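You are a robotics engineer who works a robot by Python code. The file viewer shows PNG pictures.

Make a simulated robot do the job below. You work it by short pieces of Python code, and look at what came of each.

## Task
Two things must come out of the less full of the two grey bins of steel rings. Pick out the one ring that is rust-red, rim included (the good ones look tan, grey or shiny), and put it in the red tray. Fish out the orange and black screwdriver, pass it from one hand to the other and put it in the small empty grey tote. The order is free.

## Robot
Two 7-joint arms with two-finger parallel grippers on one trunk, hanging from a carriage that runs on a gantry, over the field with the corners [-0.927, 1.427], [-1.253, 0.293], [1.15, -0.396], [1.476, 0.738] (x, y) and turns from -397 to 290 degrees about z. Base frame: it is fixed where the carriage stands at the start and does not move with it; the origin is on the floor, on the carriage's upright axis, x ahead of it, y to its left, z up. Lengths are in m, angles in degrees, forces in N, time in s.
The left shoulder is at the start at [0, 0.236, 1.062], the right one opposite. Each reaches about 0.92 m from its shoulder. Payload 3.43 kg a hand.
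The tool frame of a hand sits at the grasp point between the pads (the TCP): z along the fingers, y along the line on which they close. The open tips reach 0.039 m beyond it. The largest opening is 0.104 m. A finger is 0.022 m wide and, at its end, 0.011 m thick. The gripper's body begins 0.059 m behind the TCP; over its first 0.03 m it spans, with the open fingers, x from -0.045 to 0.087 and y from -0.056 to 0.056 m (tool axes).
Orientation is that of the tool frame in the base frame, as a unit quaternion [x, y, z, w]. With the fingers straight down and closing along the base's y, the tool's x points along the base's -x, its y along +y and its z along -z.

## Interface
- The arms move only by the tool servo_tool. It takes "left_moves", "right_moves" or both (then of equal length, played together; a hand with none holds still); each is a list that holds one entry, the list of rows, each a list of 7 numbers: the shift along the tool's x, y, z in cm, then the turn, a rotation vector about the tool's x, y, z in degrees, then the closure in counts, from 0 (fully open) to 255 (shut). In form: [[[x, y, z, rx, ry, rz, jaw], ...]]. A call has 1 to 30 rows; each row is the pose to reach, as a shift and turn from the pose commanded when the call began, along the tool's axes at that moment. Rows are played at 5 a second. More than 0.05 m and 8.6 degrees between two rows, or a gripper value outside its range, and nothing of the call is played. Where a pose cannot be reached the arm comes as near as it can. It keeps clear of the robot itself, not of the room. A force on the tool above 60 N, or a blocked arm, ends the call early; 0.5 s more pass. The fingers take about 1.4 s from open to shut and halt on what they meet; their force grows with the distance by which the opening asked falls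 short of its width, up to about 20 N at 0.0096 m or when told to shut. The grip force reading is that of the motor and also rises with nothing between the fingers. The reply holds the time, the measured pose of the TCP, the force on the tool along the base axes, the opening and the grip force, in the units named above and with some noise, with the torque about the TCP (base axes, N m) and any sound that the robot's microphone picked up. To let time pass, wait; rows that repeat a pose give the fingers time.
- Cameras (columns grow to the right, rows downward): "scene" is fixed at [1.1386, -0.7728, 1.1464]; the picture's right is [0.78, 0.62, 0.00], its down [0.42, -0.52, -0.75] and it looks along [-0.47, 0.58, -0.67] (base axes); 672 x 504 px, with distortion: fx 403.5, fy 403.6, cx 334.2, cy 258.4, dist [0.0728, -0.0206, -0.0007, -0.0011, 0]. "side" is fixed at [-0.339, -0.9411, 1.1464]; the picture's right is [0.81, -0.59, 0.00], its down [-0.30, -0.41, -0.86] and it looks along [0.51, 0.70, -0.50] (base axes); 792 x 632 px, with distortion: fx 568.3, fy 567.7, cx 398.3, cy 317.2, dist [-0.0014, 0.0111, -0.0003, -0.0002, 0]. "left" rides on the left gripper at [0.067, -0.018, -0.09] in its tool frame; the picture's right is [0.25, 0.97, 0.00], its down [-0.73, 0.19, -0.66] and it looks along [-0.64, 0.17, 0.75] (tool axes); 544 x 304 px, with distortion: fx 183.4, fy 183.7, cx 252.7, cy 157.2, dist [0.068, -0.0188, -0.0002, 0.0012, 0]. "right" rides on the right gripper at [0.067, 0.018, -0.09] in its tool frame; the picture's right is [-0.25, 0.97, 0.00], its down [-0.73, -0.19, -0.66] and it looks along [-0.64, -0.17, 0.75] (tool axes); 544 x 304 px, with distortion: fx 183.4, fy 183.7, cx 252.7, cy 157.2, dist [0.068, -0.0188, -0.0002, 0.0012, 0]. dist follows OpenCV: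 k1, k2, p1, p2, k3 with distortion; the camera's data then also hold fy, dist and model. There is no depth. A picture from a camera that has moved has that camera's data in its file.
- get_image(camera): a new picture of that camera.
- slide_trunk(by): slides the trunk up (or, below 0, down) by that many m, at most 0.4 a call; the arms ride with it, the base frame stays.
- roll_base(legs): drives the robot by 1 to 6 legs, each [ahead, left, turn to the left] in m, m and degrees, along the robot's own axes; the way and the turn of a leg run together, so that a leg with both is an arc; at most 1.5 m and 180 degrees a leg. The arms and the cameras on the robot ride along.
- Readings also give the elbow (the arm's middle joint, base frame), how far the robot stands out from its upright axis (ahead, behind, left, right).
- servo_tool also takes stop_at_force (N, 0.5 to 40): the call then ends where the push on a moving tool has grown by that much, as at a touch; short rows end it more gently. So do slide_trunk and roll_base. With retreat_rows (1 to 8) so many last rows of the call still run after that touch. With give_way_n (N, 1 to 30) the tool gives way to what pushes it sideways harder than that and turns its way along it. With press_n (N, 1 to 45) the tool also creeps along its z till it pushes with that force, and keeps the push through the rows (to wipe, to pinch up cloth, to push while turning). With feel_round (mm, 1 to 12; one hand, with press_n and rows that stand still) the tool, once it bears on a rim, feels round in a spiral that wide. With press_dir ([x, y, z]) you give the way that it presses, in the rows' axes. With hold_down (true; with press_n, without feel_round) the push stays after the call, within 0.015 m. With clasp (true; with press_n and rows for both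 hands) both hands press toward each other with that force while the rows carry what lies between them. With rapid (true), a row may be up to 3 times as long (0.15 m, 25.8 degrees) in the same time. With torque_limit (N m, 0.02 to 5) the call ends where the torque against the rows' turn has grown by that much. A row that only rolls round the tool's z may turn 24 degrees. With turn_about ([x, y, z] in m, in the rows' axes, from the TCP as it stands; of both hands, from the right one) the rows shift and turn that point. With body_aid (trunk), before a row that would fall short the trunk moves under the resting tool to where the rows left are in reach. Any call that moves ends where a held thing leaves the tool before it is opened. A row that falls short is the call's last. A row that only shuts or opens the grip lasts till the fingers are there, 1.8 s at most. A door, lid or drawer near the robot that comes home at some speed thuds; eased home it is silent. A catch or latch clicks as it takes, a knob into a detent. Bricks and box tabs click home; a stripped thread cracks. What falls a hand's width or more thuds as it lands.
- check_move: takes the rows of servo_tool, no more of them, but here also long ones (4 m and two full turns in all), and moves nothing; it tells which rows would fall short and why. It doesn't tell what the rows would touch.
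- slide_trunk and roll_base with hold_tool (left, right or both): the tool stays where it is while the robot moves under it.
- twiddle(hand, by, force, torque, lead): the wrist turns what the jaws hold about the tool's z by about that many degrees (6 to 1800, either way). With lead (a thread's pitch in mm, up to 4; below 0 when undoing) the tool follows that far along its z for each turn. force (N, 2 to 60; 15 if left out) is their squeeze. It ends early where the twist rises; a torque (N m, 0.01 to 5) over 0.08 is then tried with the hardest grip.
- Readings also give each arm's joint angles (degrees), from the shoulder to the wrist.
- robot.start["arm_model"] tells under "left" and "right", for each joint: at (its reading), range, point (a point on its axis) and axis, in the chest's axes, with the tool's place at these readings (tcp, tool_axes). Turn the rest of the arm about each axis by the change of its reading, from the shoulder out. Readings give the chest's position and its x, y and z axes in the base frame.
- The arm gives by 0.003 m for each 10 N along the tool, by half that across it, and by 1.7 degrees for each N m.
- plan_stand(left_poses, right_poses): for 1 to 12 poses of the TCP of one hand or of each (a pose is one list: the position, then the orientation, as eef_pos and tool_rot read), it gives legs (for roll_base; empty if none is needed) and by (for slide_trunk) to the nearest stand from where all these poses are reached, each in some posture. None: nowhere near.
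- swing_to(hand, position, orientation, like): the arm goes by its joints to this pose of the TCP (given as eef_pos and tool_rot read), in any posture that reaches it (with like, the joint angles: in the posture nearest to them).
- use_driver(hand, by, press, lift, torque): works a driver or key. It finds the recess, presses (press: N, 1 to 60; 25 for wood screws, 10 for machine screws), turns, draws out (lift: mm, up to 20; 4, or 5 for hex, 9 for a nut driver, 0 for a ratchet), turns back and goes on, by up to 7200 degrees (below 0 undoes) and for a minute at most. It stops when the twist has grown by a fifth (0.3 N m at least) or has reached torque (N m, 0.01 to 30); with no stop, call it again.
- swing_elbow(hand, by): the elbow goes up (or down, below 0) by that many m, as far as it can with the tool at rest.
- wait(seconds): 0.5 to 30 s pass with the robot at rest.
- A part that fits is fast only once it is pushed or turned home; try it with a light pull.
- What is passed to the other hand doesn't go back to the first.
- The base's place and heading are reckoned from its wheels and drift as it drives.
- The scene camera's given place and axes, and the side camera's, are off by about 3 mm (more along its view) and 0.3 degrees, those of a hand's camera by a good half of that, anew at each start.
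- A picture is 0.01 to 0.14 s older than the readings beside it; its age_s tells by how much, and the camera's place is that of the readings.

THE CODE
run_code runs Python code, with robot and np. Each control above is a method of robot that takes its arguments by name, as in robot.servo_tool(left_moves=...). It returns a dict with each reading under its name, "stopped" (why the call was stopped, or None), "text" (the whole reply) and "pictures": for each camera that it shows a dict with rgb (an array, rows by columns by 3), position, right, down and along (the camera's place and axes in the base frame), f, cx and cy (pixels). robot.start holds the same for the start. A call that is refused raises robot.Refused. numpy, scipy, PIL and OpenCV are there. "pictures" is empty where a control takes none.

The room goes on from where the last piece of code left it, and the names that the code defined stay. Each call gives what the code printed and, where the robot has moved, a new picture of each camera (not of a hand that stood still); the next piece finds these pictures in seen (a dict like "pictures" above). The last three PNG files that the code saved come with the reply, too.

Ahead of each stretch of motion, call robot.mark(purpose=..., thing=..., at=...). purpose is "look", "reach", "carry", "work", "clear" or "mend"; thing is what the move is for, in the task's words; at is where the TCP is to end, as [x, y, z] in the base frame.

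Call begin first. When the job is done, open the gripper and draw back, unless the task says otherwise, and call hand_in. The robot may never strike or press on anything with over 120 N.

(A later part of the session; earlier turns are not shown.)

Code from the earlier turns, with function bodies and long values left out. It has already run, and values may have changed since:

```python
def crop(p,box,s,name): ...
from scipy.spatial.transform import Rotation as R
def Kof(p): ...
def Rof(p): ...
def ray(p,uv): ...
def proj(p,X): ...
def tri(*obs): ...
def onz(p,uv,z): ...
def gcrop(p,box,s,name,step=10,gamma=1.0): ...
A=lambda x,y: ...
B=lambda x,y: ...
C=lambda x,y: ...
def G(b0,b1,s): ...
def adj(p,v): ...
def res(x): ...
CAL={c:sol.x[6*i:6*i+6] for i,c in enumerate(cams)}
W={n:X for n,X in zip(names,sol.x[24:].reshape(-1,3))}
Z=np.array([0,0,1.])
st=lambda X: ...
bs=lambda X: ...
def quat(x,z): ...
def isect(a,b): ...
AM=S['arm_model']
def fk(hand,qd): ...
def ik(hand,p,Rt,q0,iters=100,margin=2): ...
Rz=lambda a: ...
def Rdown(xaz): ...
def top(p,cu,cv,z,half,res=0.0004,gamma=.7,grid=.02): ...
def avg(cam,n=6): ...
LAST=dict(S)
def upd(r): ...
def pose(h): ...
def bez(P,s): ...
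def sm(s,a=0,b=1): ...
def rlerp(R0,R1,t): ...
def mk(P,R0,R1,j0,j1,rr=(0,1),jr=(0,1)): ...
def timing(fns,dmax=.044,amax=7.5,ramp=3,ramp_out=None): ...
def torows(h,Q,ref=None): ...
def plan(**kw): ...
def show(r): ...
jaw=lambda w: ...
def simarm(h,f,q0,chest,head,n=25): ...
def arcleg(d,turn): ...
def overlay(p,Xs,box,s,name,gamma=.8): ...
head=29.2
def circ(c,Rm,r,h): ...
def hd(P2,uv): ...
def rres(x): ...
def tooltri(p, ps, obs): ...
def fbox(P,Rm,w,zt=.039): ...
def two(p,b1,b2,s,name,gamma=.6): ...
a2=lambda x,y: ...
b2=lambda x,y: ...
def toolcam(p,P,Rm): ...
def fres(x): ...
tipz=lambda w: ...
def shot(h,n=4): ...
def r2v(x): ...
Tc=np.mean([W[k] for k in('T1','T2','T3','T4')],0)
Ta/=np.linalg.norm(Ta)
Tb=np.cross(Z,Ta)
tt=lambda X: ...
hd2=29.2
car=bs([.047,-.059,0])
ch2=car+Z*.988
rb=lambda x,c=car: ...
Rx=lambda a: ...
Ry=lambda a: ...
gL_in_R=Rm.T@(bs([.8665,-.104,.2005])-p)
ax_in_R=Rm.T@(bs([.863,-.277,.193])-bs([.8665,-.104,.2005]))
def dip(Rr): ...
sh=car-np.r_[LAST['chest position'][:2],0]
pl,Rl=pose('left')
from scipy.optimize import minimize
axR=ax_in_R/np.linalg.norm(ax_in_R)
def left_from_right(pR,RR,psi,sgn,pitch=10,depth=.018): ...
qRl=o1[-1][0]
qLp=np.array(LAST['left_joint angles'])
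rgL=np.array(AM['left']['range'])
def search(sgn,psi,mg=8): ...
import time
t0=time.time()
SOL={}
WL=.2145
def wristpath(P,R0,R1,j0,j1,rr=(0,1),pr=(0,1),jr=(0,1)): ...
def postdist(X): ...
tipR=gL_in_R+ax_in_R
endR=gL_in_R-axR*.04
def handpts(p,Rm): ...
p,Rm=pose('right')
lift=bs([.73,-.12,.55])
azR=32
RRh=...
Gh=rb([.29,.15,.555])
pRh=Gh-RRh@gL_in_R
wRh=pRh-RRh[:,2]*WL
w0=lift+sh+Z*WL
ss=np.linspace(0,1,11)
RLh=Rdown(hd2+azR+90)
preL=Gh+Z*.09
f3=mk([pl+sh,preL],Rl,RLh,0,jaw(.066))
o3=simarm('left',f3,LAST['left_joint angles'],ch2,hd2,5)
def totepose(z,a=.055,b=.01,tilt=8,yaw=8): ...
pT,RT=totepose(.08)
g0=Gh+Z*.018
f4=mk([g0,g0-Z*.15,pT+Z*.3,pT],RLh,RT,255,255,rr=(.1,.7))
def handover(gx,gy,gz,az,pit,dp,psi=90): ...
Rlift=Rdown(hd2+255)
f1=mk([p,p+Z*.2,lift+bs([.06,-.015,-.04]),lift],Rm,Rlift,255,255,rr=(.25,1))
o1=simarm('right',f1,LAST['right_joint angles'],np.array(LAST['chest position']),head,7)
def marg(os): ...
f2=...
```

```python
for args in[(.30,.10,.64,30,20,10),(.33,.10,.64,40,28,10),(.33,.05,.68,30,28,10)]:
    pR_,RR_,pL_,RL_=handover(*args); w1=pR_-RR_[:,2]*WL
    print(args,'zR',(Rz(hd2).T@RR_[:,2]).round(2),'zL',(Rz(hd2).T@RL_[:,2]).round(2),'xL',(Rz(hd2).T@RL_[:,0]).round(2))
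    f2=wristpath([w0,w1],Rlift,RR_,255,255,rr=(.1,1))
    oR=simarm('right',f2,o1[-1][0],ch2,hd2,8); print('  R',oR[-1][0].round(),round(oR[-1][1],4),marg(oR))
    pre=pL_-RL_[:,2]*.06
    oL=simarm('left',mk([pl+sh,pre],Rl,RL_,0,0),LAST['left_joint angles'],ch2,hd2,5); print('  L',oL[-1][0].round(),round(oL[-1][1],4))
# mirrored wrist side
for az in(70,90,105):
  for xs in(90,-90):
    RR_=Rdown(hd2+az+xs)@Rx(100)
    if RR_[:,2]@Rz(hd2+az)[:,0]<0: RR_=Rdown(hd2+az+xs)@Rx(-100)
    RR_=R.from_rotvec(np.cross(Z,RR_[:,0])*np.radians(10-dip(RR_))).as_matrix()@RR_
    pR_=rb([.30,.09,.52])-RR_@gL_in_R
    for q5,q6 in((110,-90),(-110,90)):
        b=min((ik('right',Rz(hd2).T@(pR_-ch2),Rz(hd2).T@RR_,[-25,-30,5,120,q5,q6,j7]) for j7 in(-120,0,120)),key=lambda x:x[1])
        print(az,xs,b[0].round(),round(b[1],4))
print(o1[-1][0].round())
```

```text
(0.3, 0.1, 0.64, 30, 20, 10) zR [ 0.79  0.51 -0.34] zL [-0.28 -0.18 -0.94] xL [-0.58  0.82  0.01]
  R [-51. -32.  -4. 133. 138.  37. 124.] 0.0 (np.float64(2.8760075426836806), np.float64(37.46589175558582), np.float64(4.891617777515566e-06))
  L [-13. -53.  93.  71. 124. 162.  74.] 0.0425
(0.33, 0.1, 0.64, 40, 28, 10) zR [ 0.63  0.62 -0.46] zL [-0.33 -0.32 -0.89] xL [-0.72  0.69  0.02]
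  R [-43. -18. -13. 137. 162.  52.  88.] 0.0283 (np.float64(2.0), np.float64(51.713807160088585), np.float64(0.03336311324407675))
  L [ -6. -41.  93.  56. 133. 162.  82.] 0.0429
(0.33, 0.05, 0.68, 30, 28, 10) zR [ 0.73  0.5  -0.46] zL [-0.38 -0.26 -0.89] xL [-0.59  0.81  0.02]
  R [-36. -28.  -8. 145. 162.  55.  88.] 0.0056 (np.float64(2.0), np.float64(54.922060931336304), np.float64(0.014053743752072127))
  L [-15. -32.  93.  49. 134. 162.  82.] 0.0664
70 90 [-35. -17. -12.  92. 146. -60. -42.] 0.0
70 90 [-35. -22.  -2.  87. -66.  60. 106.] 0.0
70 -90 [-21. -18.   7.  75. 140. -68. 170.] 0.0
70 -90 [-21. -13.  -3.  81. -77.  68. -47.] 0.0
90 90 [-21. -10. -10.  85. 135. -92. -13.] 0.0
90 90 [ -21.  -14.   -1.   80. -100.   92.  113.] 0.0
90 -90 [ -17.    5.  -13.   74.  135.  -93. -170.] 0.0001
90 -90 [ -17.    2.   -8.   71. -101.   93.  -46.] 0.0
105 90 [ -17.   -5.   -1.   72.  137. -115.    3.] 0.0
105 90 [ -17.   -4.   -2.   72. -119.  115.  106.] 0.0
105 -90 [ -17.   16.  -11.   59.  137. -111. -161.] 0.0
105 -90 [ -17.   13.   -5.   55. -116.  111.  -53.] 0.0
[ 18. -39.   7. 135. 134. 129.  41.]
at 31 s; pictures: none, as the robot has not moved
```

```python
def handover2(gx,gy,gz,az,pit,psi=90):
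    # az: azimuth of the normal along which the left hand comes in; shaft points to az-90
    lean=psi-(90-pit)
    RR_=Rdown(hd2+az-90); d=Rz(hd2+az)[:,0]
    c=[RR_@Rx(s*lean) for s in(1,-1)]; RR_=min(c,key=lambda M:np.sign(lean)*(M[:,2]@d))
    pR_=rb([gx,gy,gz])-RR_@gL_in_R
    c=[left_from_right(pR_,RR_,s*psi,-1) for s in(1,-1)]
    pL_,RL_=max(c,key=lambda x:x[1][:,2]@d)
    return pR_,RR_,pL_,RL_
lift=bs([.73,-.12,.56]); Rlift=Rdown(hd2+235); f1=mk([p,p+Z*.2,lift+bs([.06,-.015,-.04]),lift],Rm,Rlift,255,255,rr=(.25,1))
o1=simarm('right',f1,LAST['right_joint angles'],np.array(LAST['chest position']),head,7)
wl0=pl+sh+Z*WL
for gx,gy in((.33,-.04),(.33,-.10),(.37,-.04)):
  for gz in(.54,.59):
    for az in(-10,-20):
      for pit in(15,25):
        pR_,RR_,pL_,RL_=handover2(gx,gy,gz,az,pit)
        oR=simarm('right',mk([lift+sh,pR_],Rlift,RR_,255,255),o1[-1][0],ch2,hd2,5)
        pre=pL_-RL_[:,2]*.06; w1=pre-RL_[:,2]*WL
        fl=wristpath([wl0,w1],Rl,RL_,0,0,rr=(.15,1))
        oL=simarm('left',fl,LAST['left_joint angles'],ch2,hd2,10)
        oL2=simarm('left',mk([pre,pL_],RL_,RL_,0,0),oL[-1][0],ch2,hd2,2)
        mR,mL=marg(oR),marg(oL+oL2)
        print((gx,gy,gz,az,pit),np.round(mR,3)[[0,2]],np.round(mL,3),oR[-1][0].round(),oL2[-1][0].round())
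```

```text
(0.33, -0.04, 0.54, -10, 15) [2.162 0.   ] [ 6.136 42.726  0.   ] [-20. -23.  43.  84. 116. 162.  51.] [-58. -36.   8. 109.  92.  43. 164.]
(0.33, -0.04, 0.54, -10, 25) [2.017 0.   ] [23.466 45.398  0.   ] [-17. -28.  69.  55. 121. 162.  49.] [-56. -38.  12. 112. 115.  45. 143.]
(0.33, -0.04, 0.54, -20, 15) [2. 0.] [ 2.    21.308  0.   ] [-19. -22.  37.  91. 119. 161.  61.] [-49. -36.   3. 113. 103.  21. 161.]
(0.33, -0.04, 0.54, -20, 25) [2. 0.] [20.134 29.424  0.   ] [-16. -29.  62.  65. 124. 162.  59.] [-47. -40.  11. 114. 138.  29. 124.]
(0.33, -0.04, 0.59, -10, 15) [2. 0.] [15.154 45.106  0.   ] [-20. -37.  73.  68. 116. 162.  51.] [-58. -40.  12. 116. 100.  45. 153.]
(0.33, -0.04, 0.59, -10, 25) [2.021 0.   ] [25.943 50.603  0.   ] [-17. -37.  92.  41. 120. 162.  49.] [-56. -41.  16. 118. 119.  51. 134.]
(0.33, -0.04, 0.59, -20, 15) [2.18 0.  ] [16.447 24.688  0.   ] [-19. -37.  69.  75. 119. 162.  61.] [-49. -42.   9. 119. 118.  25. 143.]
(0.33, -0.04, 0.59, -20, 25) [2.033 0.   ] [20.706 36.231  0.   ] [-16. -40.  87.  50. 124. 162.  59.] [-47. -43.  15. 121. 143.  36. 115.]
(0.33, -0.1, 0.54, -10, 15) [2.194 0.   ] [ 9.974 50.763  0.   ] [-11. -29.  49.  84. 114. 162.  41.] [-65. -28.  12. 100.  92.  51. 161.]
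(0.33, -0.1, 0.54, -10, 25) [2.041 0.   ] [17.649 53.541  0.   ] [-10. -34.  75.  53. 117. 162.  40.] [-62. -30.  15. 104. 111.  54. 144.]
(0.33, -0.1, 0.54, -20, 15) [2.044 0.   ] [ 9.481 31.762  0.   ] [-11. -29.  44.  89. 116. 162.  52.] [-58. -31.   8. 105. 101.  32. 159.]
(0.33, -0.1, 0.54, -20, 25) [2. 0.] [24.673 38.263  0.   ] [ -8. -36.  71.  61. 121. 162.  50.] [-56. -33.  13. 107. 127.  38. 132.]
(0.33, -0.1, 0.59, -10, 15) [2. 0.] [13.616 53.393  0.   ] [-11. -43.  77.  69. 114. 162.  41.] [-65. -32.  16. 107.  98.  53. 151.]
(0.33, -0.1, 0.59, -10, 25) [2.    0.008] [20.36  58.619  0.   ] [-10. -42.  93.  44. 117. 162.  40.] [-62. -33.  19. 109. 114.  59. 135.]
(0.33, -0.1, 0.59, -20, 15) [2.013 0.   ] [21.078 35.13   0.   ] [-11. -44.  74.  75. 116. 162.  52.] [-58. -34.  13. 111. 111.  35. 145.]
(0.33, -0.1, 0.59, -20, 25) [2.    0.002] [26.579 44.576  0.   ] [ -8. -46.  93.  49. 121. 162.  49.] [-56. -35.  17. 113. 132.  45. 122.]
(0.37, -0.04, 0.54, -10, 15) [2.169 0.   ] [ 8.321 34.488  0.   ] [-18. -13.  40.  78. 116. 162.  49.] [-51. -32.   9. 106.  98.  34. 160.]
(0.37, -0.04, 0.54, -10, 25) [2.075 0.   ] [25.759 39.96   0.   ] [-16. -17.  63.  49. 120. 162.  47.] [-49. -34.  13. 108. 124.  40. 135.]
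(0.37, -0.04, 0.54, -20, 15) [2.086 0.   ] [14.345 14.656  0.   ] [-18. -13.  34.  85. 118. 162.  59.] [-42. -33.   6. 109. 121.  15. 145.]
(0.37, -0.04, 0.54, -20, 25) [2.025 0.   ] [11.025 27.609  0.   ] [-15. -19.  59.  58. 124. 162.  57.] [-41. -36.  13. 110. 153.  28. 108.]
(0.37, -0.04, 0.59, -10, 15) [2.009 0.   ] [19.143 37.559  0.   ] [-18. -26.  70.  61. 116. 162.  49.] [-51. -36.  13. 112. 108.  38. 147.]
(0.37, -0.04, 0.59, -10, 25) [2.035 0.   ] [27.531 45.959  0.   ] [-16. -24.  86.  33. 120. 162.  47.] [-49. -37.  17. 114. 128.  46. 126.]
(0.37, -0.04, 0.59, -20, 15) [2. 0.] [21.108 19.926  0.   ] [-18. -28.  67.  67. 118. 162.  59.] [-42. -38.  12. 114. 137.  20. 125.]
(0.37, -0.04, 0.59, -20, 25) [2.058 0.   ] [ 9.161 35.36   0.   ] [-15. -27.  83.  42. 124. 162.  57.] [-41. -38.  16. 116. 155.  35. 101.]
at 31 s; pictures: none, as the robot has not moved
```

```python
def mapped(Q): return [(P_-sh,R_,j) for P_,R_,j in Q]
def seq(args):
    pR_,RR_,pL_,RL_=handover2(*args)
    fr=mk([lift+sh,pR_],Rlift,RR_,255,255)
    pre=pL_-RL_[:,2]*.065; w1=pre-RL_[:,2]*WL
    fl=wristpath([wl0,w1],Rl,RL_,0,jaw(.06),rr=(.15,1))
    return pR_,RR_,pL_,RL_,fr,fl,pre
for args in[(.33,-.07,.535,-17,21,90),(.33,-.07,.535,-17,21,82),(.33,-.07,.535,-17,21,75),(.33,-.07,.51,-17,24,85)]:
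    pR_,RR_,pL_,RL_,fr,fl,pre=seq(args)
    oR=simarm('right',fr,o1[-1][0],ch2,hd2,6); oL=simarm('left',fl,LAST['left_joint angles'],ch2,hd2,10); oL2=simarm('left',mk([pre,pL_],RL_,RL_,0,0),oL[-1][0],ch2,hd2,2)
    print(args,oR[-1][0].round(),oL[-1][0].round(),oL2[-1][0].round(),np.round(marg(oL+oL2),3))
    ss=np.linspace(0,1,13)[1:]
    QR=[f1(s) for s in(.3,.6,1)]+mapped([fr(s) for s in ss]+[(pR_,RR_,255)]*2)
    QL=[(pl,Rl,0)]*3+mapped([fl(s) for s in ss]+[((pre+pL_)/2,RL_,100),(pL_,RL_,100)])
    print('   ',robot.check_move(right_moves=[torows('right',QR)],left_moves=[torows('left',QL)])['text'])
```

```text
(0.33, -0.07, 0.535, -17, 21, 90) [-14. -30.  57.  73. 119. 162.  52.] [-64. -45.   9. 119. 106.  43. 152.] [-55. -35.  10. 109. 114.  35. 146.] [19.76 35.14  0.  ]
    every row is in reach
(0.33, -0.07, 0.535, -17, 21, 82) [-16. -21.  30.  97. 115. 162.  53.] [-64. -45.   9. 119. 105.  44. 152.] [-56. -35.  10. 109. 113.  36. 146.] [19.824 35.778  0.   ]
    every row is in reach
(0.33, -0.07, 0.535, -17, 21, 75) [-18. -15.  13. 112. 120. 153.  62.] [-64. -45.  10. 119. 105.  45. 152.] [-56. -35.  10. 109. 113.  36. 147.] [19.836 36.345  0.   ]
    every row is in reach
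(0.33, -0.07, 0.51, -17, 24, 85) [-14. -19.  33.  88. 119. 162.  53.] [-63. -43.   9. 117. 110.  43. 150.] [-55. -33.  10. 106. 117.  35. 144.] [22.125 35.11   0.   ]
    every row is in reach
at 31 s; pictures: scene, side
```

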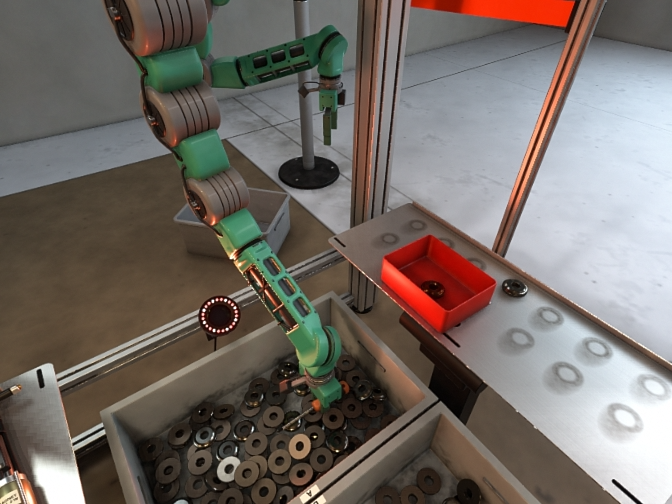

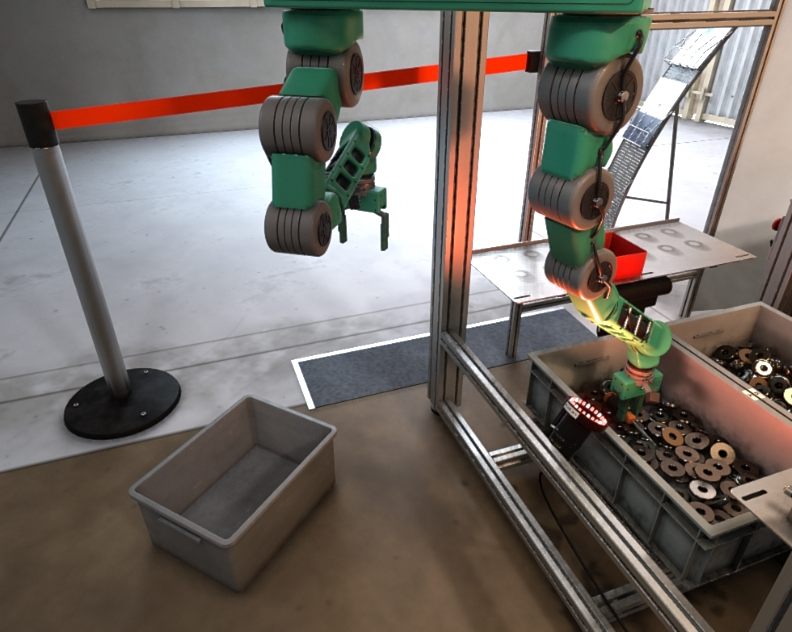

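```python
p,Rm=pose('right')
lift=bs([.725,-.105,.555]); Rlift=Rdown(hd2+243)
f1=mk([p,p+Z*.2,lift+bs([.06,-.02,-.04]),lift],Rm,Rlift,255,255,rr=(.25,1))
mv=plan(right=f1,dmax=.042,ramp=4,ramp_out=3); ck=robot.check_move(**mv)['text']; print(ck,len(mv['right_moves'][0]))
car=bs([.037,-.059,0]); ch2=car+Z*.988
rb=lambda x:car+Rz(hd2)@np.array(x,float)
pR_,RR_,pL_,RL_=handover2(.32,-.07,.53,-17,22,83)
if 'every row' in ck:
    robot.mark(purpose="carry",thing="orange and black screwdriver, to the hand-over",at=[float(x) for x in pR_])
    r=show(upd(robot.servo_tool(**mv)))
    pic_l=shot('right',3); gcrop(pic_l,(130,0,400,220),4,'a.png',gamma=.6)
```

```text
every row is in reach 13
time: 34.7
left_eef_pos: [0.3729, 0.1751, 0.6122]
left_tool_rot: [-0.251, 0.968, -0.001, 0.0]
left_contact_force: [-0.4, 0.5, -0.4]
left_ft_torque: [0.02, 0.02, -0.02]
left_grip_width: 0.1041
left_gripper_force: 0.0
left_joint angles: [10.4, -65.8, 41.1, 129.6, 131.2, 132.7, 120.7]
left_elbow: [0.0851, -0.063, 0.7661]
right_eef_pos: [0.6681, -0.2998, 0.5563]
right_tool_rot: [0.717, -0.697, 0.0, -0.001]
right_contact_force: [-0.2, -0.1, -0.5]
right_ft_torque: [0.01, 0.01, 0.01]
right_grip_width: 0.029
right_gripper_force: 19.4
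right_joint angles: [13.6, -56.4, 35.7, 121.0, 136.4, 124.7, 60.2]
right_elbow: [0.3025, -0.4003, 0.7407]
right joints allow a turn about the tool's z of: [110.0, -230.0]
trunk travel left (down, up): [-0.011, 0.629]
robot x, y, heading: [0.3387, -0.1555, 29.4]
stands out: [0.283, 0.247, 0.337, 0.365]
chest position: [0.3402, -0.154, 0.9945]
chest axes: [[0.8731, 0.4875, 0.0], [-0.4875, 0.8731, 0.0], [0.0, 0.0, 1.0]]
at 35 s; pictures: scene, right, side, a.png
```

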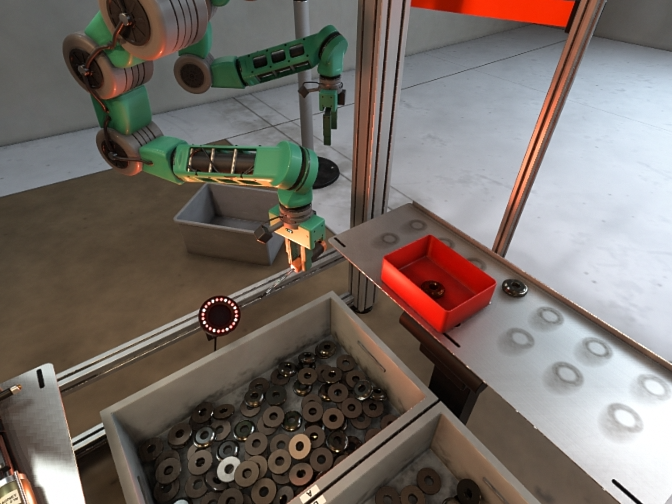

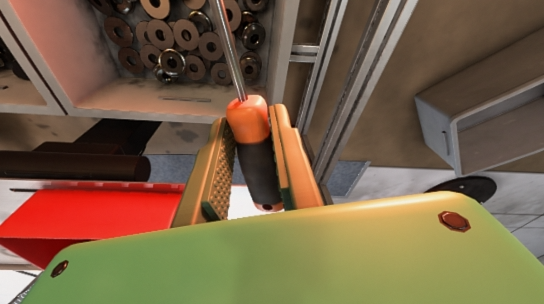

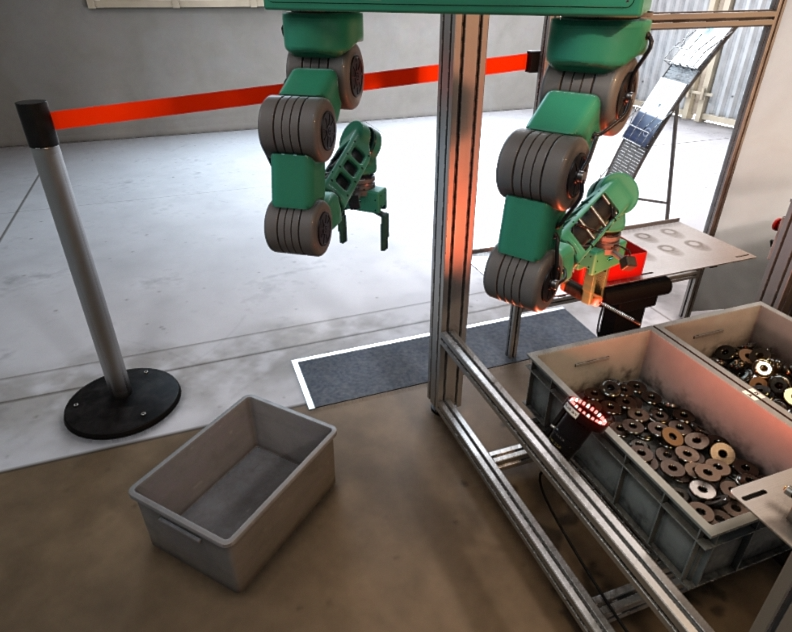

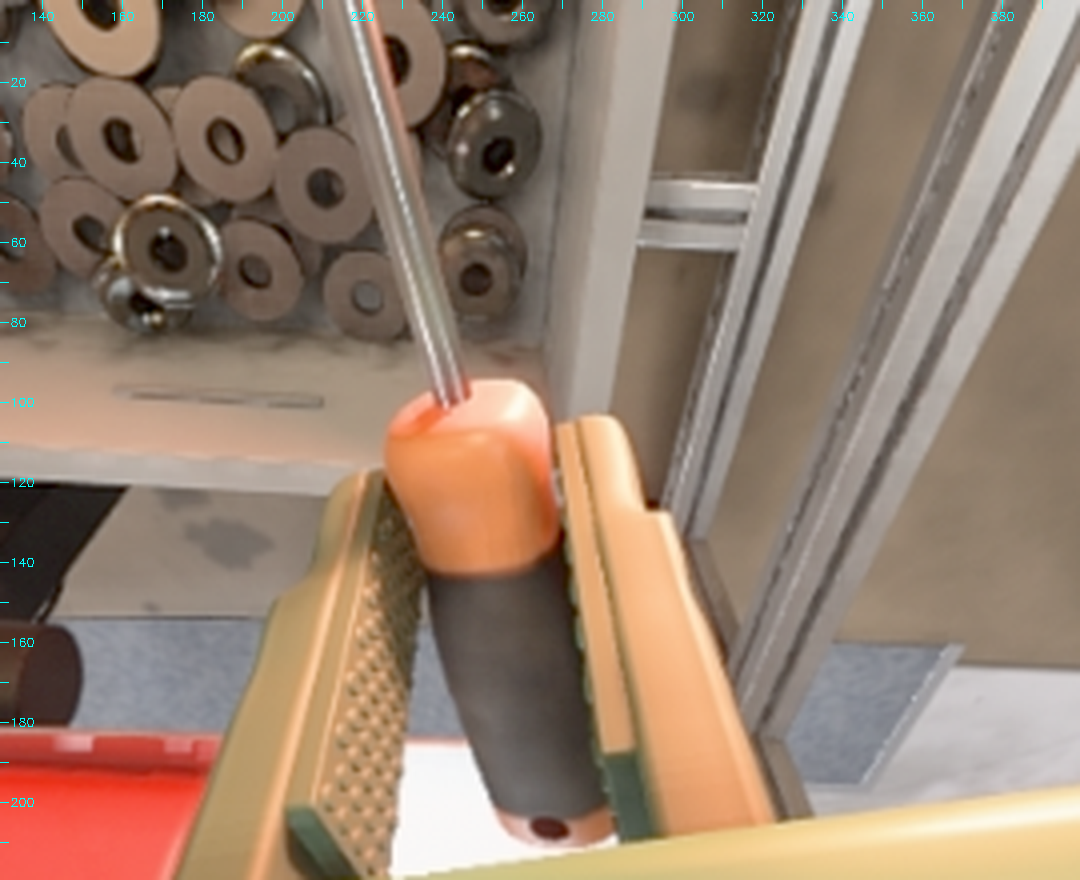

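```python
x,y,h=LAST['robot x, y, heading']
d=Rz(29.3).T@(car-np.array([x,y,0])); print(d)
r=show(upd(robot.roll_base(legs=[[float(d[0]),float(d[1]),0.0]])))
print(st(list(r['robot x, y, heading'][:2])+[0]))
```

```text
[-0.2352  0.2336  0.    ]
time: 37.0
left_eef_pos: [0.06, 0.2628, 0.6108]
left_tool_rot: [-0.25, 0.968, -0.001, 0.0]
left_contact_force: [0.5, -1.0, -0.3]
left_ft_torque: [0.01, 0.03, 0.04]
left_grip_width: 0.1041
left_gripper_force: 0.1
left_joint angles: [10.4, -65.7, 41.1, 129.7, 131.2, 132.7, 120.7]
left_elbow: [-0.2321, 0.0274, 0.7661]
right_eef_pos: [0.3512, -0.2138, 0.5575]
right_tool_rot: [0.716, -0.698, 0.001, -0.002]
right_contact_force: [0.6, -0.1, -0.6]
right_ft_torque: [0.01, 0.03, 0.0]
right_grip_width: 0.029
right_gripper_force: 19.6
right_joint angles: [13.6, -56.4, 35.8, 121.0, 136.4, 124.7, 60.2]
right_elbow: [-0.0136, -0.3109, 0.7384]
trunk travel left (down, up): [-0.007, 0.633]
robot x, y, heading: [0.0236, -0.0625, 29.0]
stands out: [0.284, 0.245, 0.335, 0.367]
chest position: [0.0234, -0.0671, 0.9932]
chest axes: [[0.875, 0.4841, 0.001], [-0.4841, 0.875, -0.0012], [-0.0014, 0.0006, 1.0]]
[ 0.0399 -0.0536  0.    ]
at 37 s; pictures: scene, right, left, side
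```

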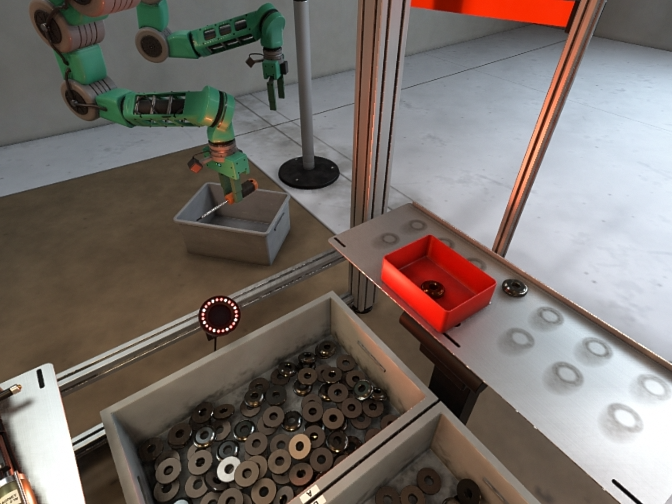

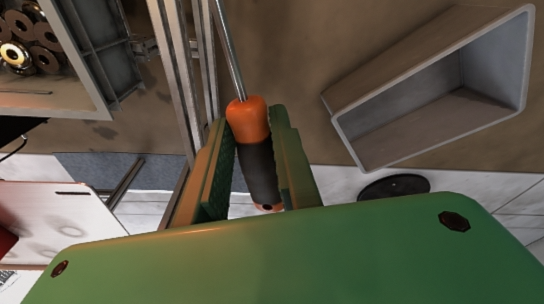

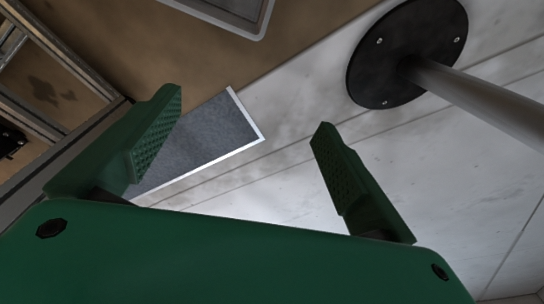

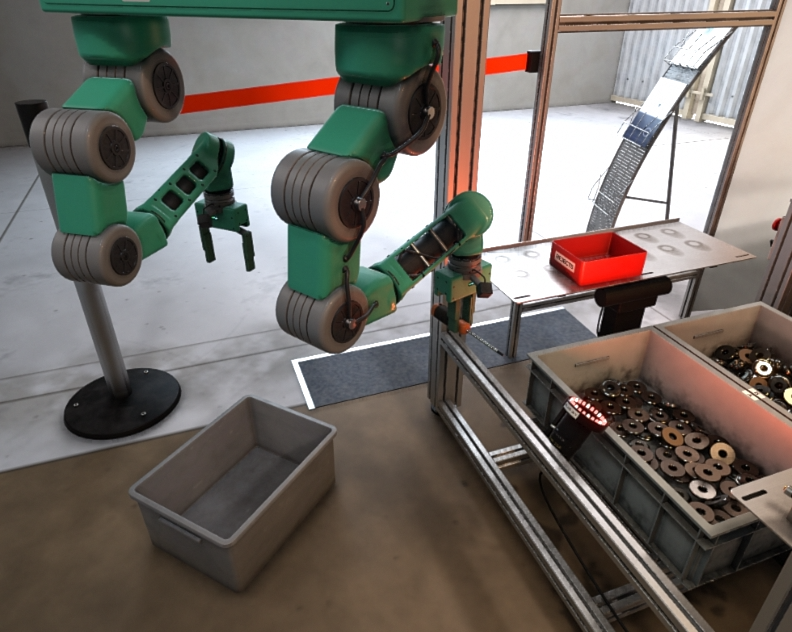

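```python
pic_c=shot('right',4); p,Rm=pose('right')
sdn=adj(avg('side',3),CAL['side']); scn=adj(avg('scene',3),CAL['scene'])
G0=p+Rm@gL_in_R; a=Rm@axR
Xs=[G0+a*t for t in(-.036,0,.07,.173)]
overlay(pic_c,Xs+[W[k] for k in('T1','T2','T3','T4')],(190,0,544,220),4,'a.png',gamma=.6)
overlay(sdn,Xs+fbox(p,Rm,.029,tipz(.029)),(420,280,520,370),10,'b.png',gamma=.6)
overlay(scn,Xs+fbox(p,Rm,.029,tipz(.029)),(185,155,275,235),11,'c.png',gamma=.6)
```

```text
at 37 s; pictures: a.png, b.png, c.png
```

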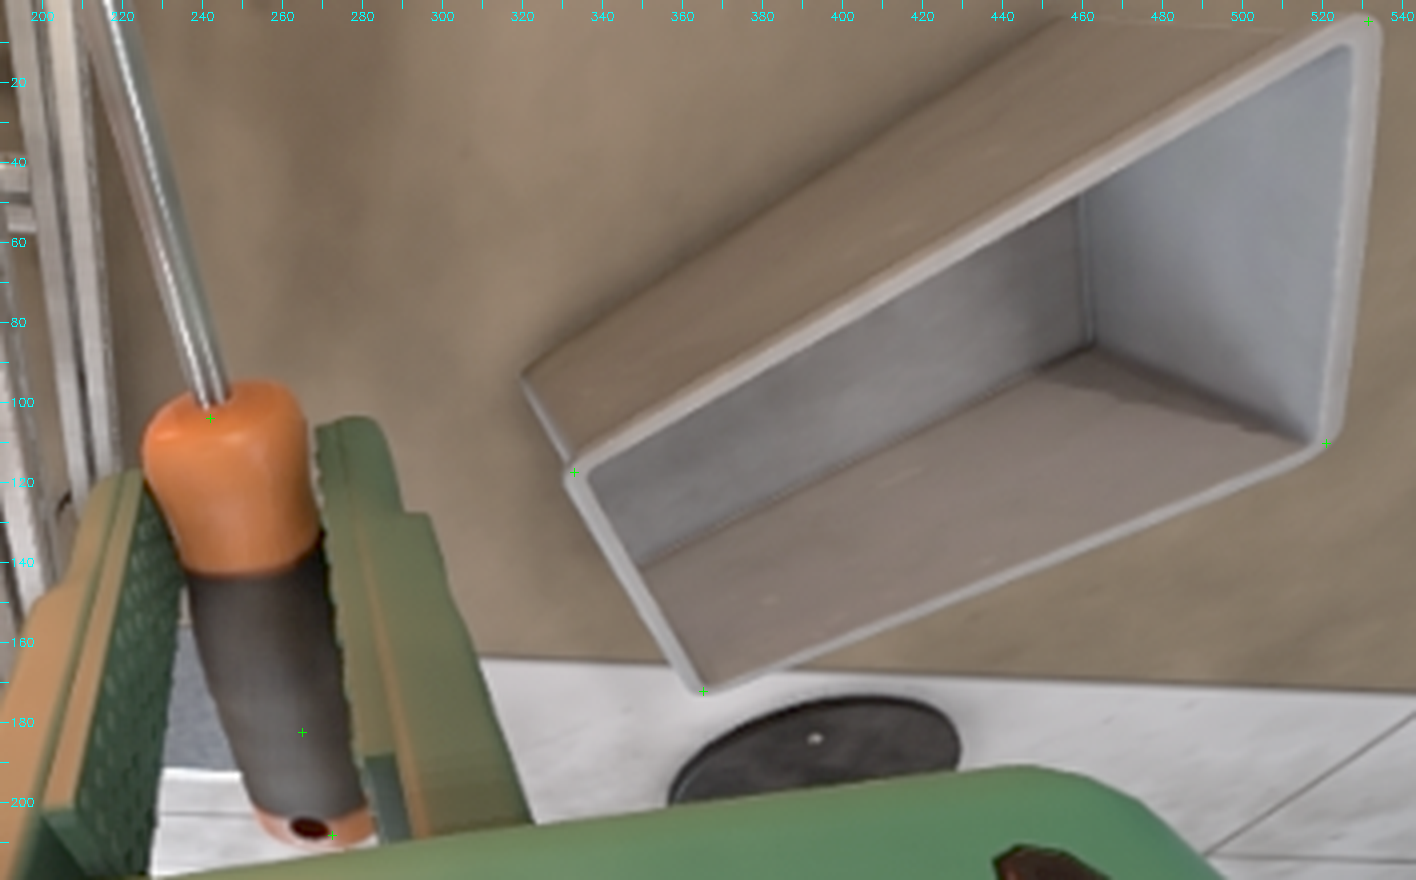

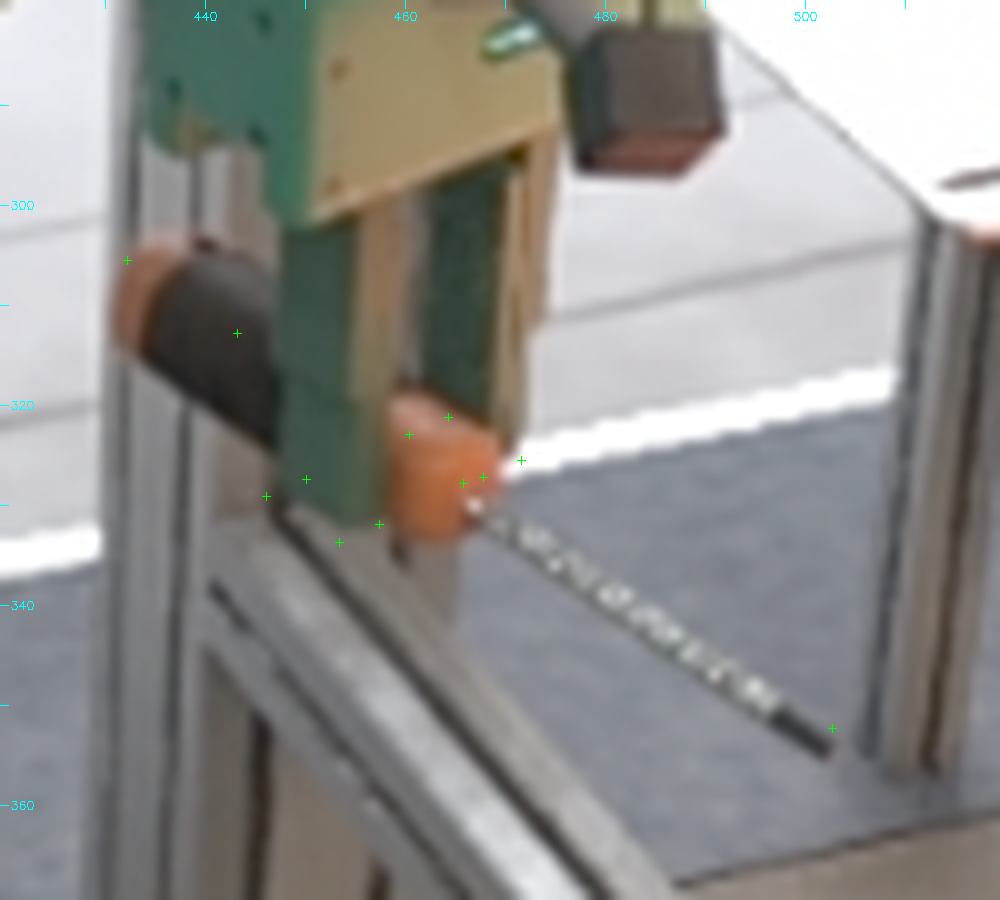

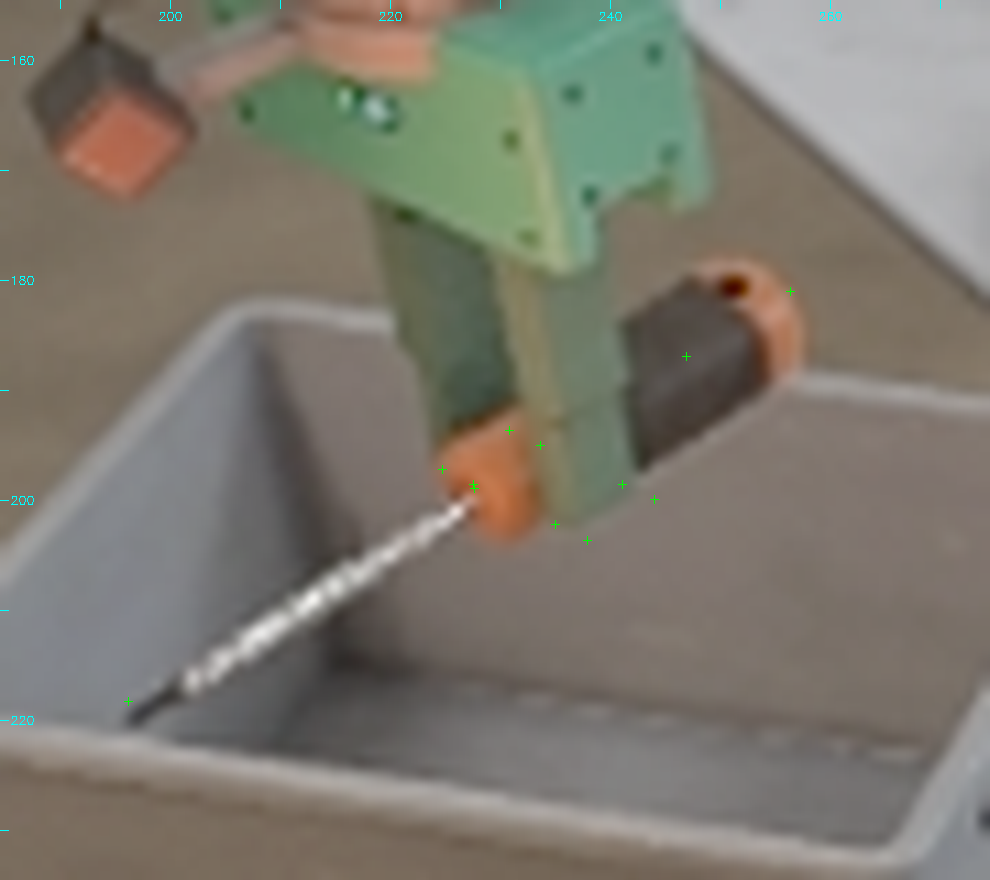

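```python
d10=G(420,280,10); s11=G(185,155,11); c4=G(190,0,4)
T_=lambda X:Rm.T@(X-p)
tipw,e1=tri((sdn,d10(832,753)),(scn,s11(125,721))); basew,e2=tri((sdn,d10(474,506)),(scn,s11(470,507)),(pic_c,c4(213,403)))
rearw,e3=tri((sdn,d10(178,305)),(scn,s11(728,332)))
print(T_(tipw),e1,T_(basew),e2,T_(rearw),e3)
axR=T_(tipw)-T_(basew); axR/=np.linalg.norm(axR); print(axR)
axR=np.array([1,.006,.04]); axR/=np.linalg.norm(axR)
b_=T_(basew); gL_in_R=b_+axR*(-.049-b_[0]); gL_in_R[1]*=.5; ax_in_R=axR*.175; print(gL_in_R)
tipR=gL_in_R+ax_in_R; endR=gL_in_R-axR*.04
chest=np.array(LAST['chest position']); car=np.r_[chest[:2],0]; hd2=29.0
rb=lambda x:car+Rz(hd2)@np.array(x,float)
pR_,RR_,pL_,RL_=handover2(.32,-.07,.53,-17,22,83)
pl,Rl=pose('left')
fr=mk([p,pR_],Rm,RR_,255,255)
preL=pL_-RL_[:,2]*.07; 
fl=wristpath([pl+Z*WL,preL-RL_[:,2]*WL],Rl,RL_,0,jaw(.062),rr=(.1,1),jr=(.3,.9))
for s,o in zip(np.linspace(0,1,9),simarm('left',fl,LAST['left_joint angles'],chest,hd2,9)):
    P_,R_,_=fl(s); print(o[0].round(0),round(o[1],4),(Rz(hd2).T@(P_-car)).round(3),np.round(np.linalg.norm(P_-fr(s)[0]),3))
for s,o in zip(np.linspace(0,1,4),simarm('right',fr,LAST['right_joint angles'],chest,hd2,4)):
    P_,R_,_=fr(s); print(o[0].round(0),round(o[1],4),'post',round(min(postdist(x) for x in handpts(P_,R_)),3),round(postdist(bs(o[2][2])),3))
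mv=plan(left=fl,right=fr,ramp=2.5,ramp_out=3); print(len(mv['left_moves'][0]))
print(robot.check_move(left_moves=[mv['left_moves'][0]+torows('left',[(pL_,RL_,100)])],right_moves=[mv['right_moves'][0]+mv['right_moves'][0][-1:]])['text'])
```

```text
[0.1252 0.0031 0.0246] [0.0002, 0.0002] [0.0226 0.0009 0.02  ] [0.0011, 0.0004, 0.0014] [-0.0653  0.0019  0.014 ] [0.0008, 0.0008]
[0.9987 0.0217 0.0453]
[-0.0489  0.0002  0.0171]
[ 10. -64.  40. 130. 130. 134. 120.] 0.0 [0.192 0.27  0.611] 0.561
[  3. -64.  32. 133. 135. 126. 132.] 0.0 [0.177 0.244 0.588] 0.514
[ -6. -63.  25. 135. 140. 113. 142.] 0.0 [0.182 0.228 0.566] 0.476
[-17. -62.  20. 136. 141.  94. 146.] 0.0 [0.208 0.213 0.553] 0.439
[-28. -61.  16. 134. 138.  76. 148.] 0.0 [0.246 0.183 0.553] 0.386
[-39. -58.  14. 132. 130.  61. 149.] 0.0 [0.274 0.131 0.565] 0.313
[-50. -55.  13. 128. 120.  50. 150.] 0.0 [0.279 0.067 0.577] 0.229
[-60. -51.  11. 123. 111.  45. 151.] 0.0 [0.265 0.007 0.578] 0.153
[-68. -46.  10. 118. 103.  48. 154.] 0.0 [ 0.248 -0.032  0.563] 0.108
[ 13. -56.  36. 121. 136. 125.  60.] 0.0 post 0.27 0.337
[  0. -50.  39. 113. 131. 134.  65.] 0.0 post 0.234 0.275
[ -9. -41.  46.  98. 125. 148.  60.] 0.0 post 0.183 0.206
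[-16. -30.  47.  86. 124. 153.  61.] 0.0 post 0.137 0.154
21
every row is in reach
at 37 s; pictures: scene, side
```

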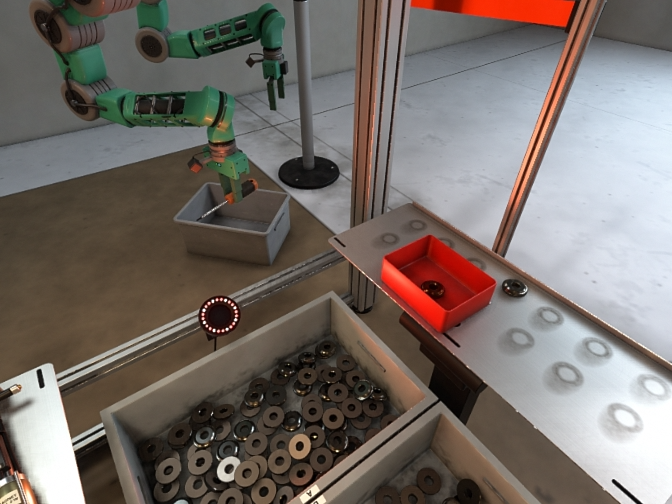

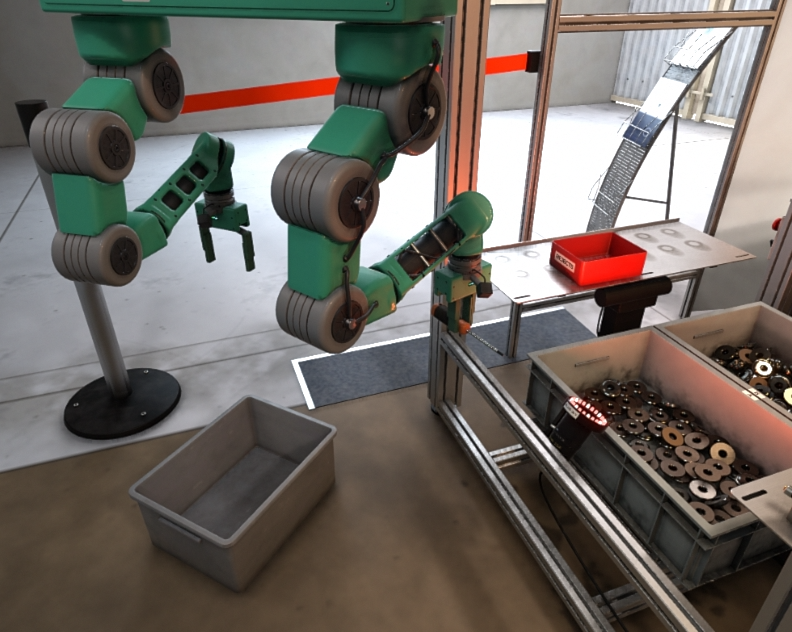

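```python
print('left shoulder in tote axes',tt(rb([0,.236,0])))
aL=RL_.T@(RR_@axR); print('axis in left tool',aL)
def totepose(z,a=.05,b=.025,tilt=7,yaw=12,roll=3):
    Rt=Rdown(np.degrees(np.arctan2(Ta[1],Ta[0]))+yaw)@Ry(tilt)@Rx(roll)
    return np.r_[(Tc+a*Ta+b*Tb)[:2],z],Rt
oL=simarm('left',fl,LAST['left_joint angles'],chest,hd2,9); qh=simarm('left',mk([preL,pL_],RL_,RL_,0,0),oL[-1][0],chest,hd2,3)[-1][0]
def down(pT,RT,p0=pL_,R0=RL_):
    w0_=p0-R0[:,2]*WL; w1_=pT-RT[:,2]*WL
    return wristpath([w0_,w0_+(w1_-w0_)*[.55,.55,.1],w1_+Z*.14,w1_],R0,RT,255,255,rr=(0,.7))
for z in(.095,.085,.078,.074):
    pT,RT=totepose(z); f4=down(pT,RT)
    os_=simarm('left',f4,qh,chest,hd2,16)
    ss=np.linspace(0,1,15)[1:]
    QL=[fl(s) for s in np.linspace(0,1,9)[1:]]+[(pL_,RL_,100)]+[f4(s) for s in ss]; QR=[fr(s) for s in np.linspace(0,1,9)[1:]]+[(pR_,RR_,255)]*15
    print(z,RT[:,2]@Ta,RT[:,2]@Tb,os_[-1][0].round(),round(os_[-1][1],4),'tip',tt(pT+RT@(np.array([0,0,.018])+aL*.175)),robot.check_move(left_moves=[torows('left',QL)],right_moves=[torows('right',QR)])['text'])
pT,RT=totepose(.08); f4=down(pT,RT)
for s,o in zip(np.linspace(0,1,16),simarm('left',f4,qh,chest,hd2,16)):
    P_,R_,_=f4(s); print(o[0].round(0),round(o[1],4),tt(P_),tt(P_+R_@(np.array([0,0,.018])+aL*.175)))
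```

```text
left shoulder in tote axes [0.0007 0.0756 0.    ]
axis in left tool [-0.9848  0.      0.1736]
0.095 0.10816158073955148 0.07649562634503489 [-73. -10.  -7.  40. 155.  30.  89.] 0.0 tip [-0.1121 -0.0069  0.026 ] every row is in reach
0.085 0.10816158073955148 0.07649562634503489 [-73.  -4.  -9.  33. 153.  25.  93.] 0.0 tip [-0.1121 -0.0069  0.016 ] every row is in reach
0.078 0.10816158073955148 0.07649562634503489 [-73.   6. -13.  19. 146.  18. 105.] 0.0001 tip [-0.1121 -0.0069  0.009 ] every row is in reach
0.074 0.10816158073955148 0.07649562634503489 [-73.   3. -10.  20. 149.  19. 102.] 0.0047 tip [-0.1121 -0.0069  0.005 ] left hand would fall short: row 23 (row 23: the arm is stretched; short by 0.004 m and 0.0 degrees; no clear posture reaches the last pose from here; with body_aid the robot looks for a place from which the rows are in reach)
[-58. -36.  11. 108. 111.  38. 149.] 0.0 [ 0.3257 -0.2009  0.5368] [ 0.2987 -0.3774  0.5235]
[-58. -38.  10. 109. 111.  37. 149.] 0.0 [ 0.3099 -0.1882  0.5233] [ 0.2792 -0.3636  0.5057]
[-59. -41.  10. 109. 116.  36. 143.] 0.0 [ 0.2885 -0.1769  0.4975] [ 0.2474 -0.3488  0.4688]
[-59. -43.  11. 107. 125.  36. 132.] 0.0 [ 0.2618 -0.1644  0.4626] [ 0.2047 -0.3284  0.4189]
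[-60. -45.  12. 105. 134.  38. 118.] 0.0 [ 0.2305 -0.1479  0.4222] [ 0.1534 -0.2983  0.3631]
[-61. -47.  12. 102. 143.  41. 103.] 0.0 [ 0.196  -0.1256  0.3803] [ 0.0974 -0.2568  0.3087]
[-62. -47.  12.  99. 149.  46.  90.] 0.0 [ 0.1612 -0.098   0.3404] [ 0.0419 -0.2057  0.2616]
[-63. -46.  11.  95. 152.  51.  80.] 0.0 [ 0.1288 -0.0673  0.3047] [-0.0079 -0.1502  0.2243]
[-65. -45.  10.  91. 153.  56.  72.] 0.0 [ 0.1014 -0.037   0.2737] [-0.0482 -0.0974  0.196 ]
[-66. -43.   9.  86. 154.  58.  68.] 0.0 [ 0.0805 -0.0114  0.2458] [-0.0772 -0.0543  0.1728]
[-67. -40.   7.  80. 155.  57.  67.] 0.0 [0.067  0.006  0.2192] [-0.0946 -0.0272  0.1497]
[-69. -36.   5.  74. 155.  53.  71.] 0.0 [0.0605 0.0135 0.1921] [-0.1016 -0.0184  0.1231]
[-70. -31.   2.  67. 156.  48.  75.] 0.0 [0.056  0.0184 0.1644] [-0.1061 -0.0135  0.0954]
[-71. -24.  -1.  59. 156.  42.  79.] 0.0 [0.0527 0.022  0.1363] [-0.1094 -0.0098  0.0674]
[-72. -16.  -5.  48. 156.  35.  85.] 0.0 [0.0507 0.0242 0.1081] [-0.1114 -0.0076  0.0392]
[-73.   1. -12.  26. 151.  22.  98.] 0.0 [0.05  0.025 0.08 ] [-0.1121 -0.0069  0.011 ]
at 37 s; pictures: scene, side
```

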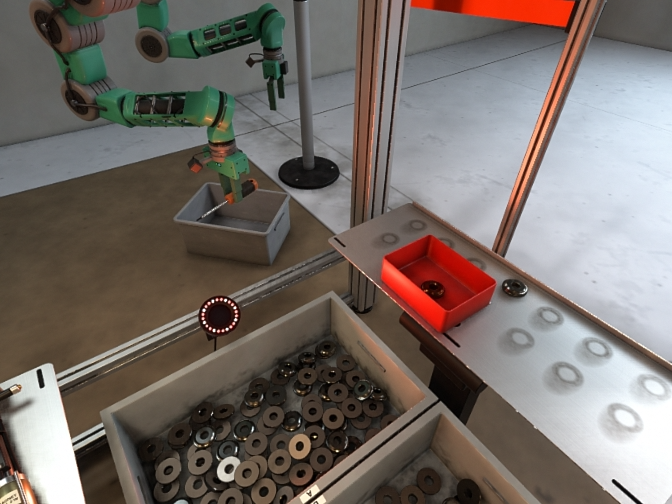

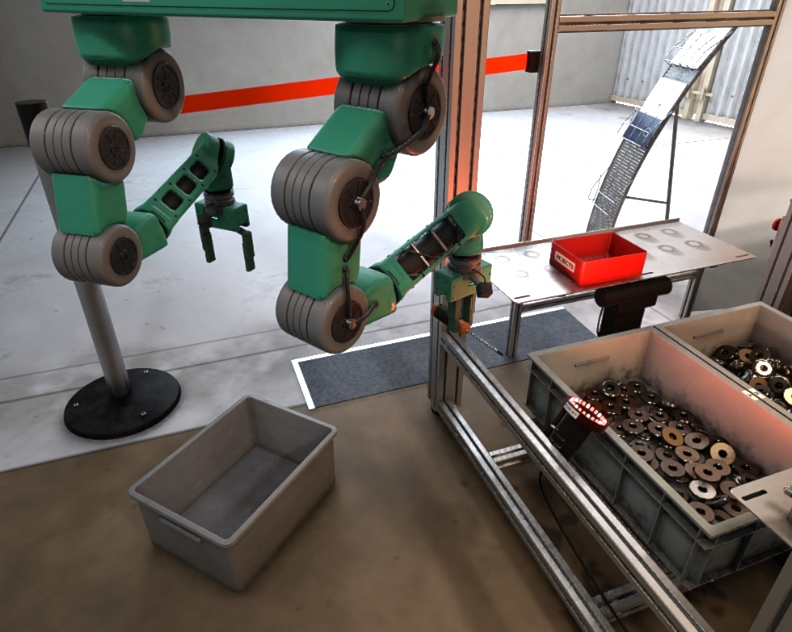

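```python
robot.mark(purpose="reach",thing="screwdriver's handle in the right hand, for the hand-over",at=[float(x) for x in pL_])
r=show(upd(robot.servo_tool(**mv)))
pic_h=shot('left',4); shot('right',2)
p,Rm=pose('right'); pl,Rl=pose('left')
print('right err',p-pR_,'left err',pl-preL,np.degrees(R.from_matrix(Rm@RR_.T).as_rotvec()),np.degrees(R.from_matrix(Rl@RL_.T).as_rotvec()))
G0=p+Rm@gL_in_R; a=Rm@axR; print('grip point in left tool',Rl.T@(G0-pl),Rl.T@a)
w=LAST['left_grip_width']
overlay(pic_h,[G0+a*t for t in(-.036,0,.071,.175)]+fbox(pl,Rl,w,tipz(w)),(130,20,400,220),5,'a.png',gamma=.6)
```

```text
time: 41.6
left_eef_pos: [0.2514, 0.0243, 0.5634]
left_tool_rot: [0.571, 0.601, 0.394, 0.397]
left_contact_force: [0.7, -0.4, 0.3]
left_ft_torque: [0.01, 0.03, -0.03]
left_grip_width: 0.0623
left_gripper_force: 0.0
left_joint angles: [-68.5, -46.9, 11.2, 119.2, 102.9, 49.3, 153.5]
left_elbow: [-0.2366, 0.2575, 0.7238]
right_eef_pos: [0.3501, -0.0188, 0.5463]
right_tool_rot: [0.771, -0.624, -0.085, 0.1]
right_contact_force: [0.6, -0.2, -1.6]
right_ft_torque: [0.02, -0.04, 0.0]
right_grip_width: 0.029
right_gripper_force: 20.0
right_joint angles: [-15.4, -30.6, 47.5, 86.2, 123.3, 154.7, 59.4]
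right_elbow: [0.135, -0.2749, 0.7047]
left joints allow a turn about the tool's z of: [330.0, -20.0]
right joints allow a turn about the tool's z of: [120.0, -250.0]
trunk travel left (down, up): [-0.007, 0.633]
robot x, y, heading: [0.0236, -0.0625, 29.0]
stands out: [0.429, 0.162, 0.478, 0.327]
chest position: [0.0225, -0.0653, 0.9888]
chest axes: [[0.875, 0.4841, 0.0], [-0.4841, 0.875, 0.0], [0.0, 0.0, 1.0]]
right err [-0.0018  0.0013 -0.0002] left err [-0.0043 -0.0009  0.0004] [ 0.3363  0.1439 -0.0164] [ 0.0762 -0.0538  0.0744]
grip point in left tool [0.0021 0.0007 0.0904] [-0.9847 -0.0054  0.174 ]
at 42 s; pictures: scene, right, left, side, a.png
```

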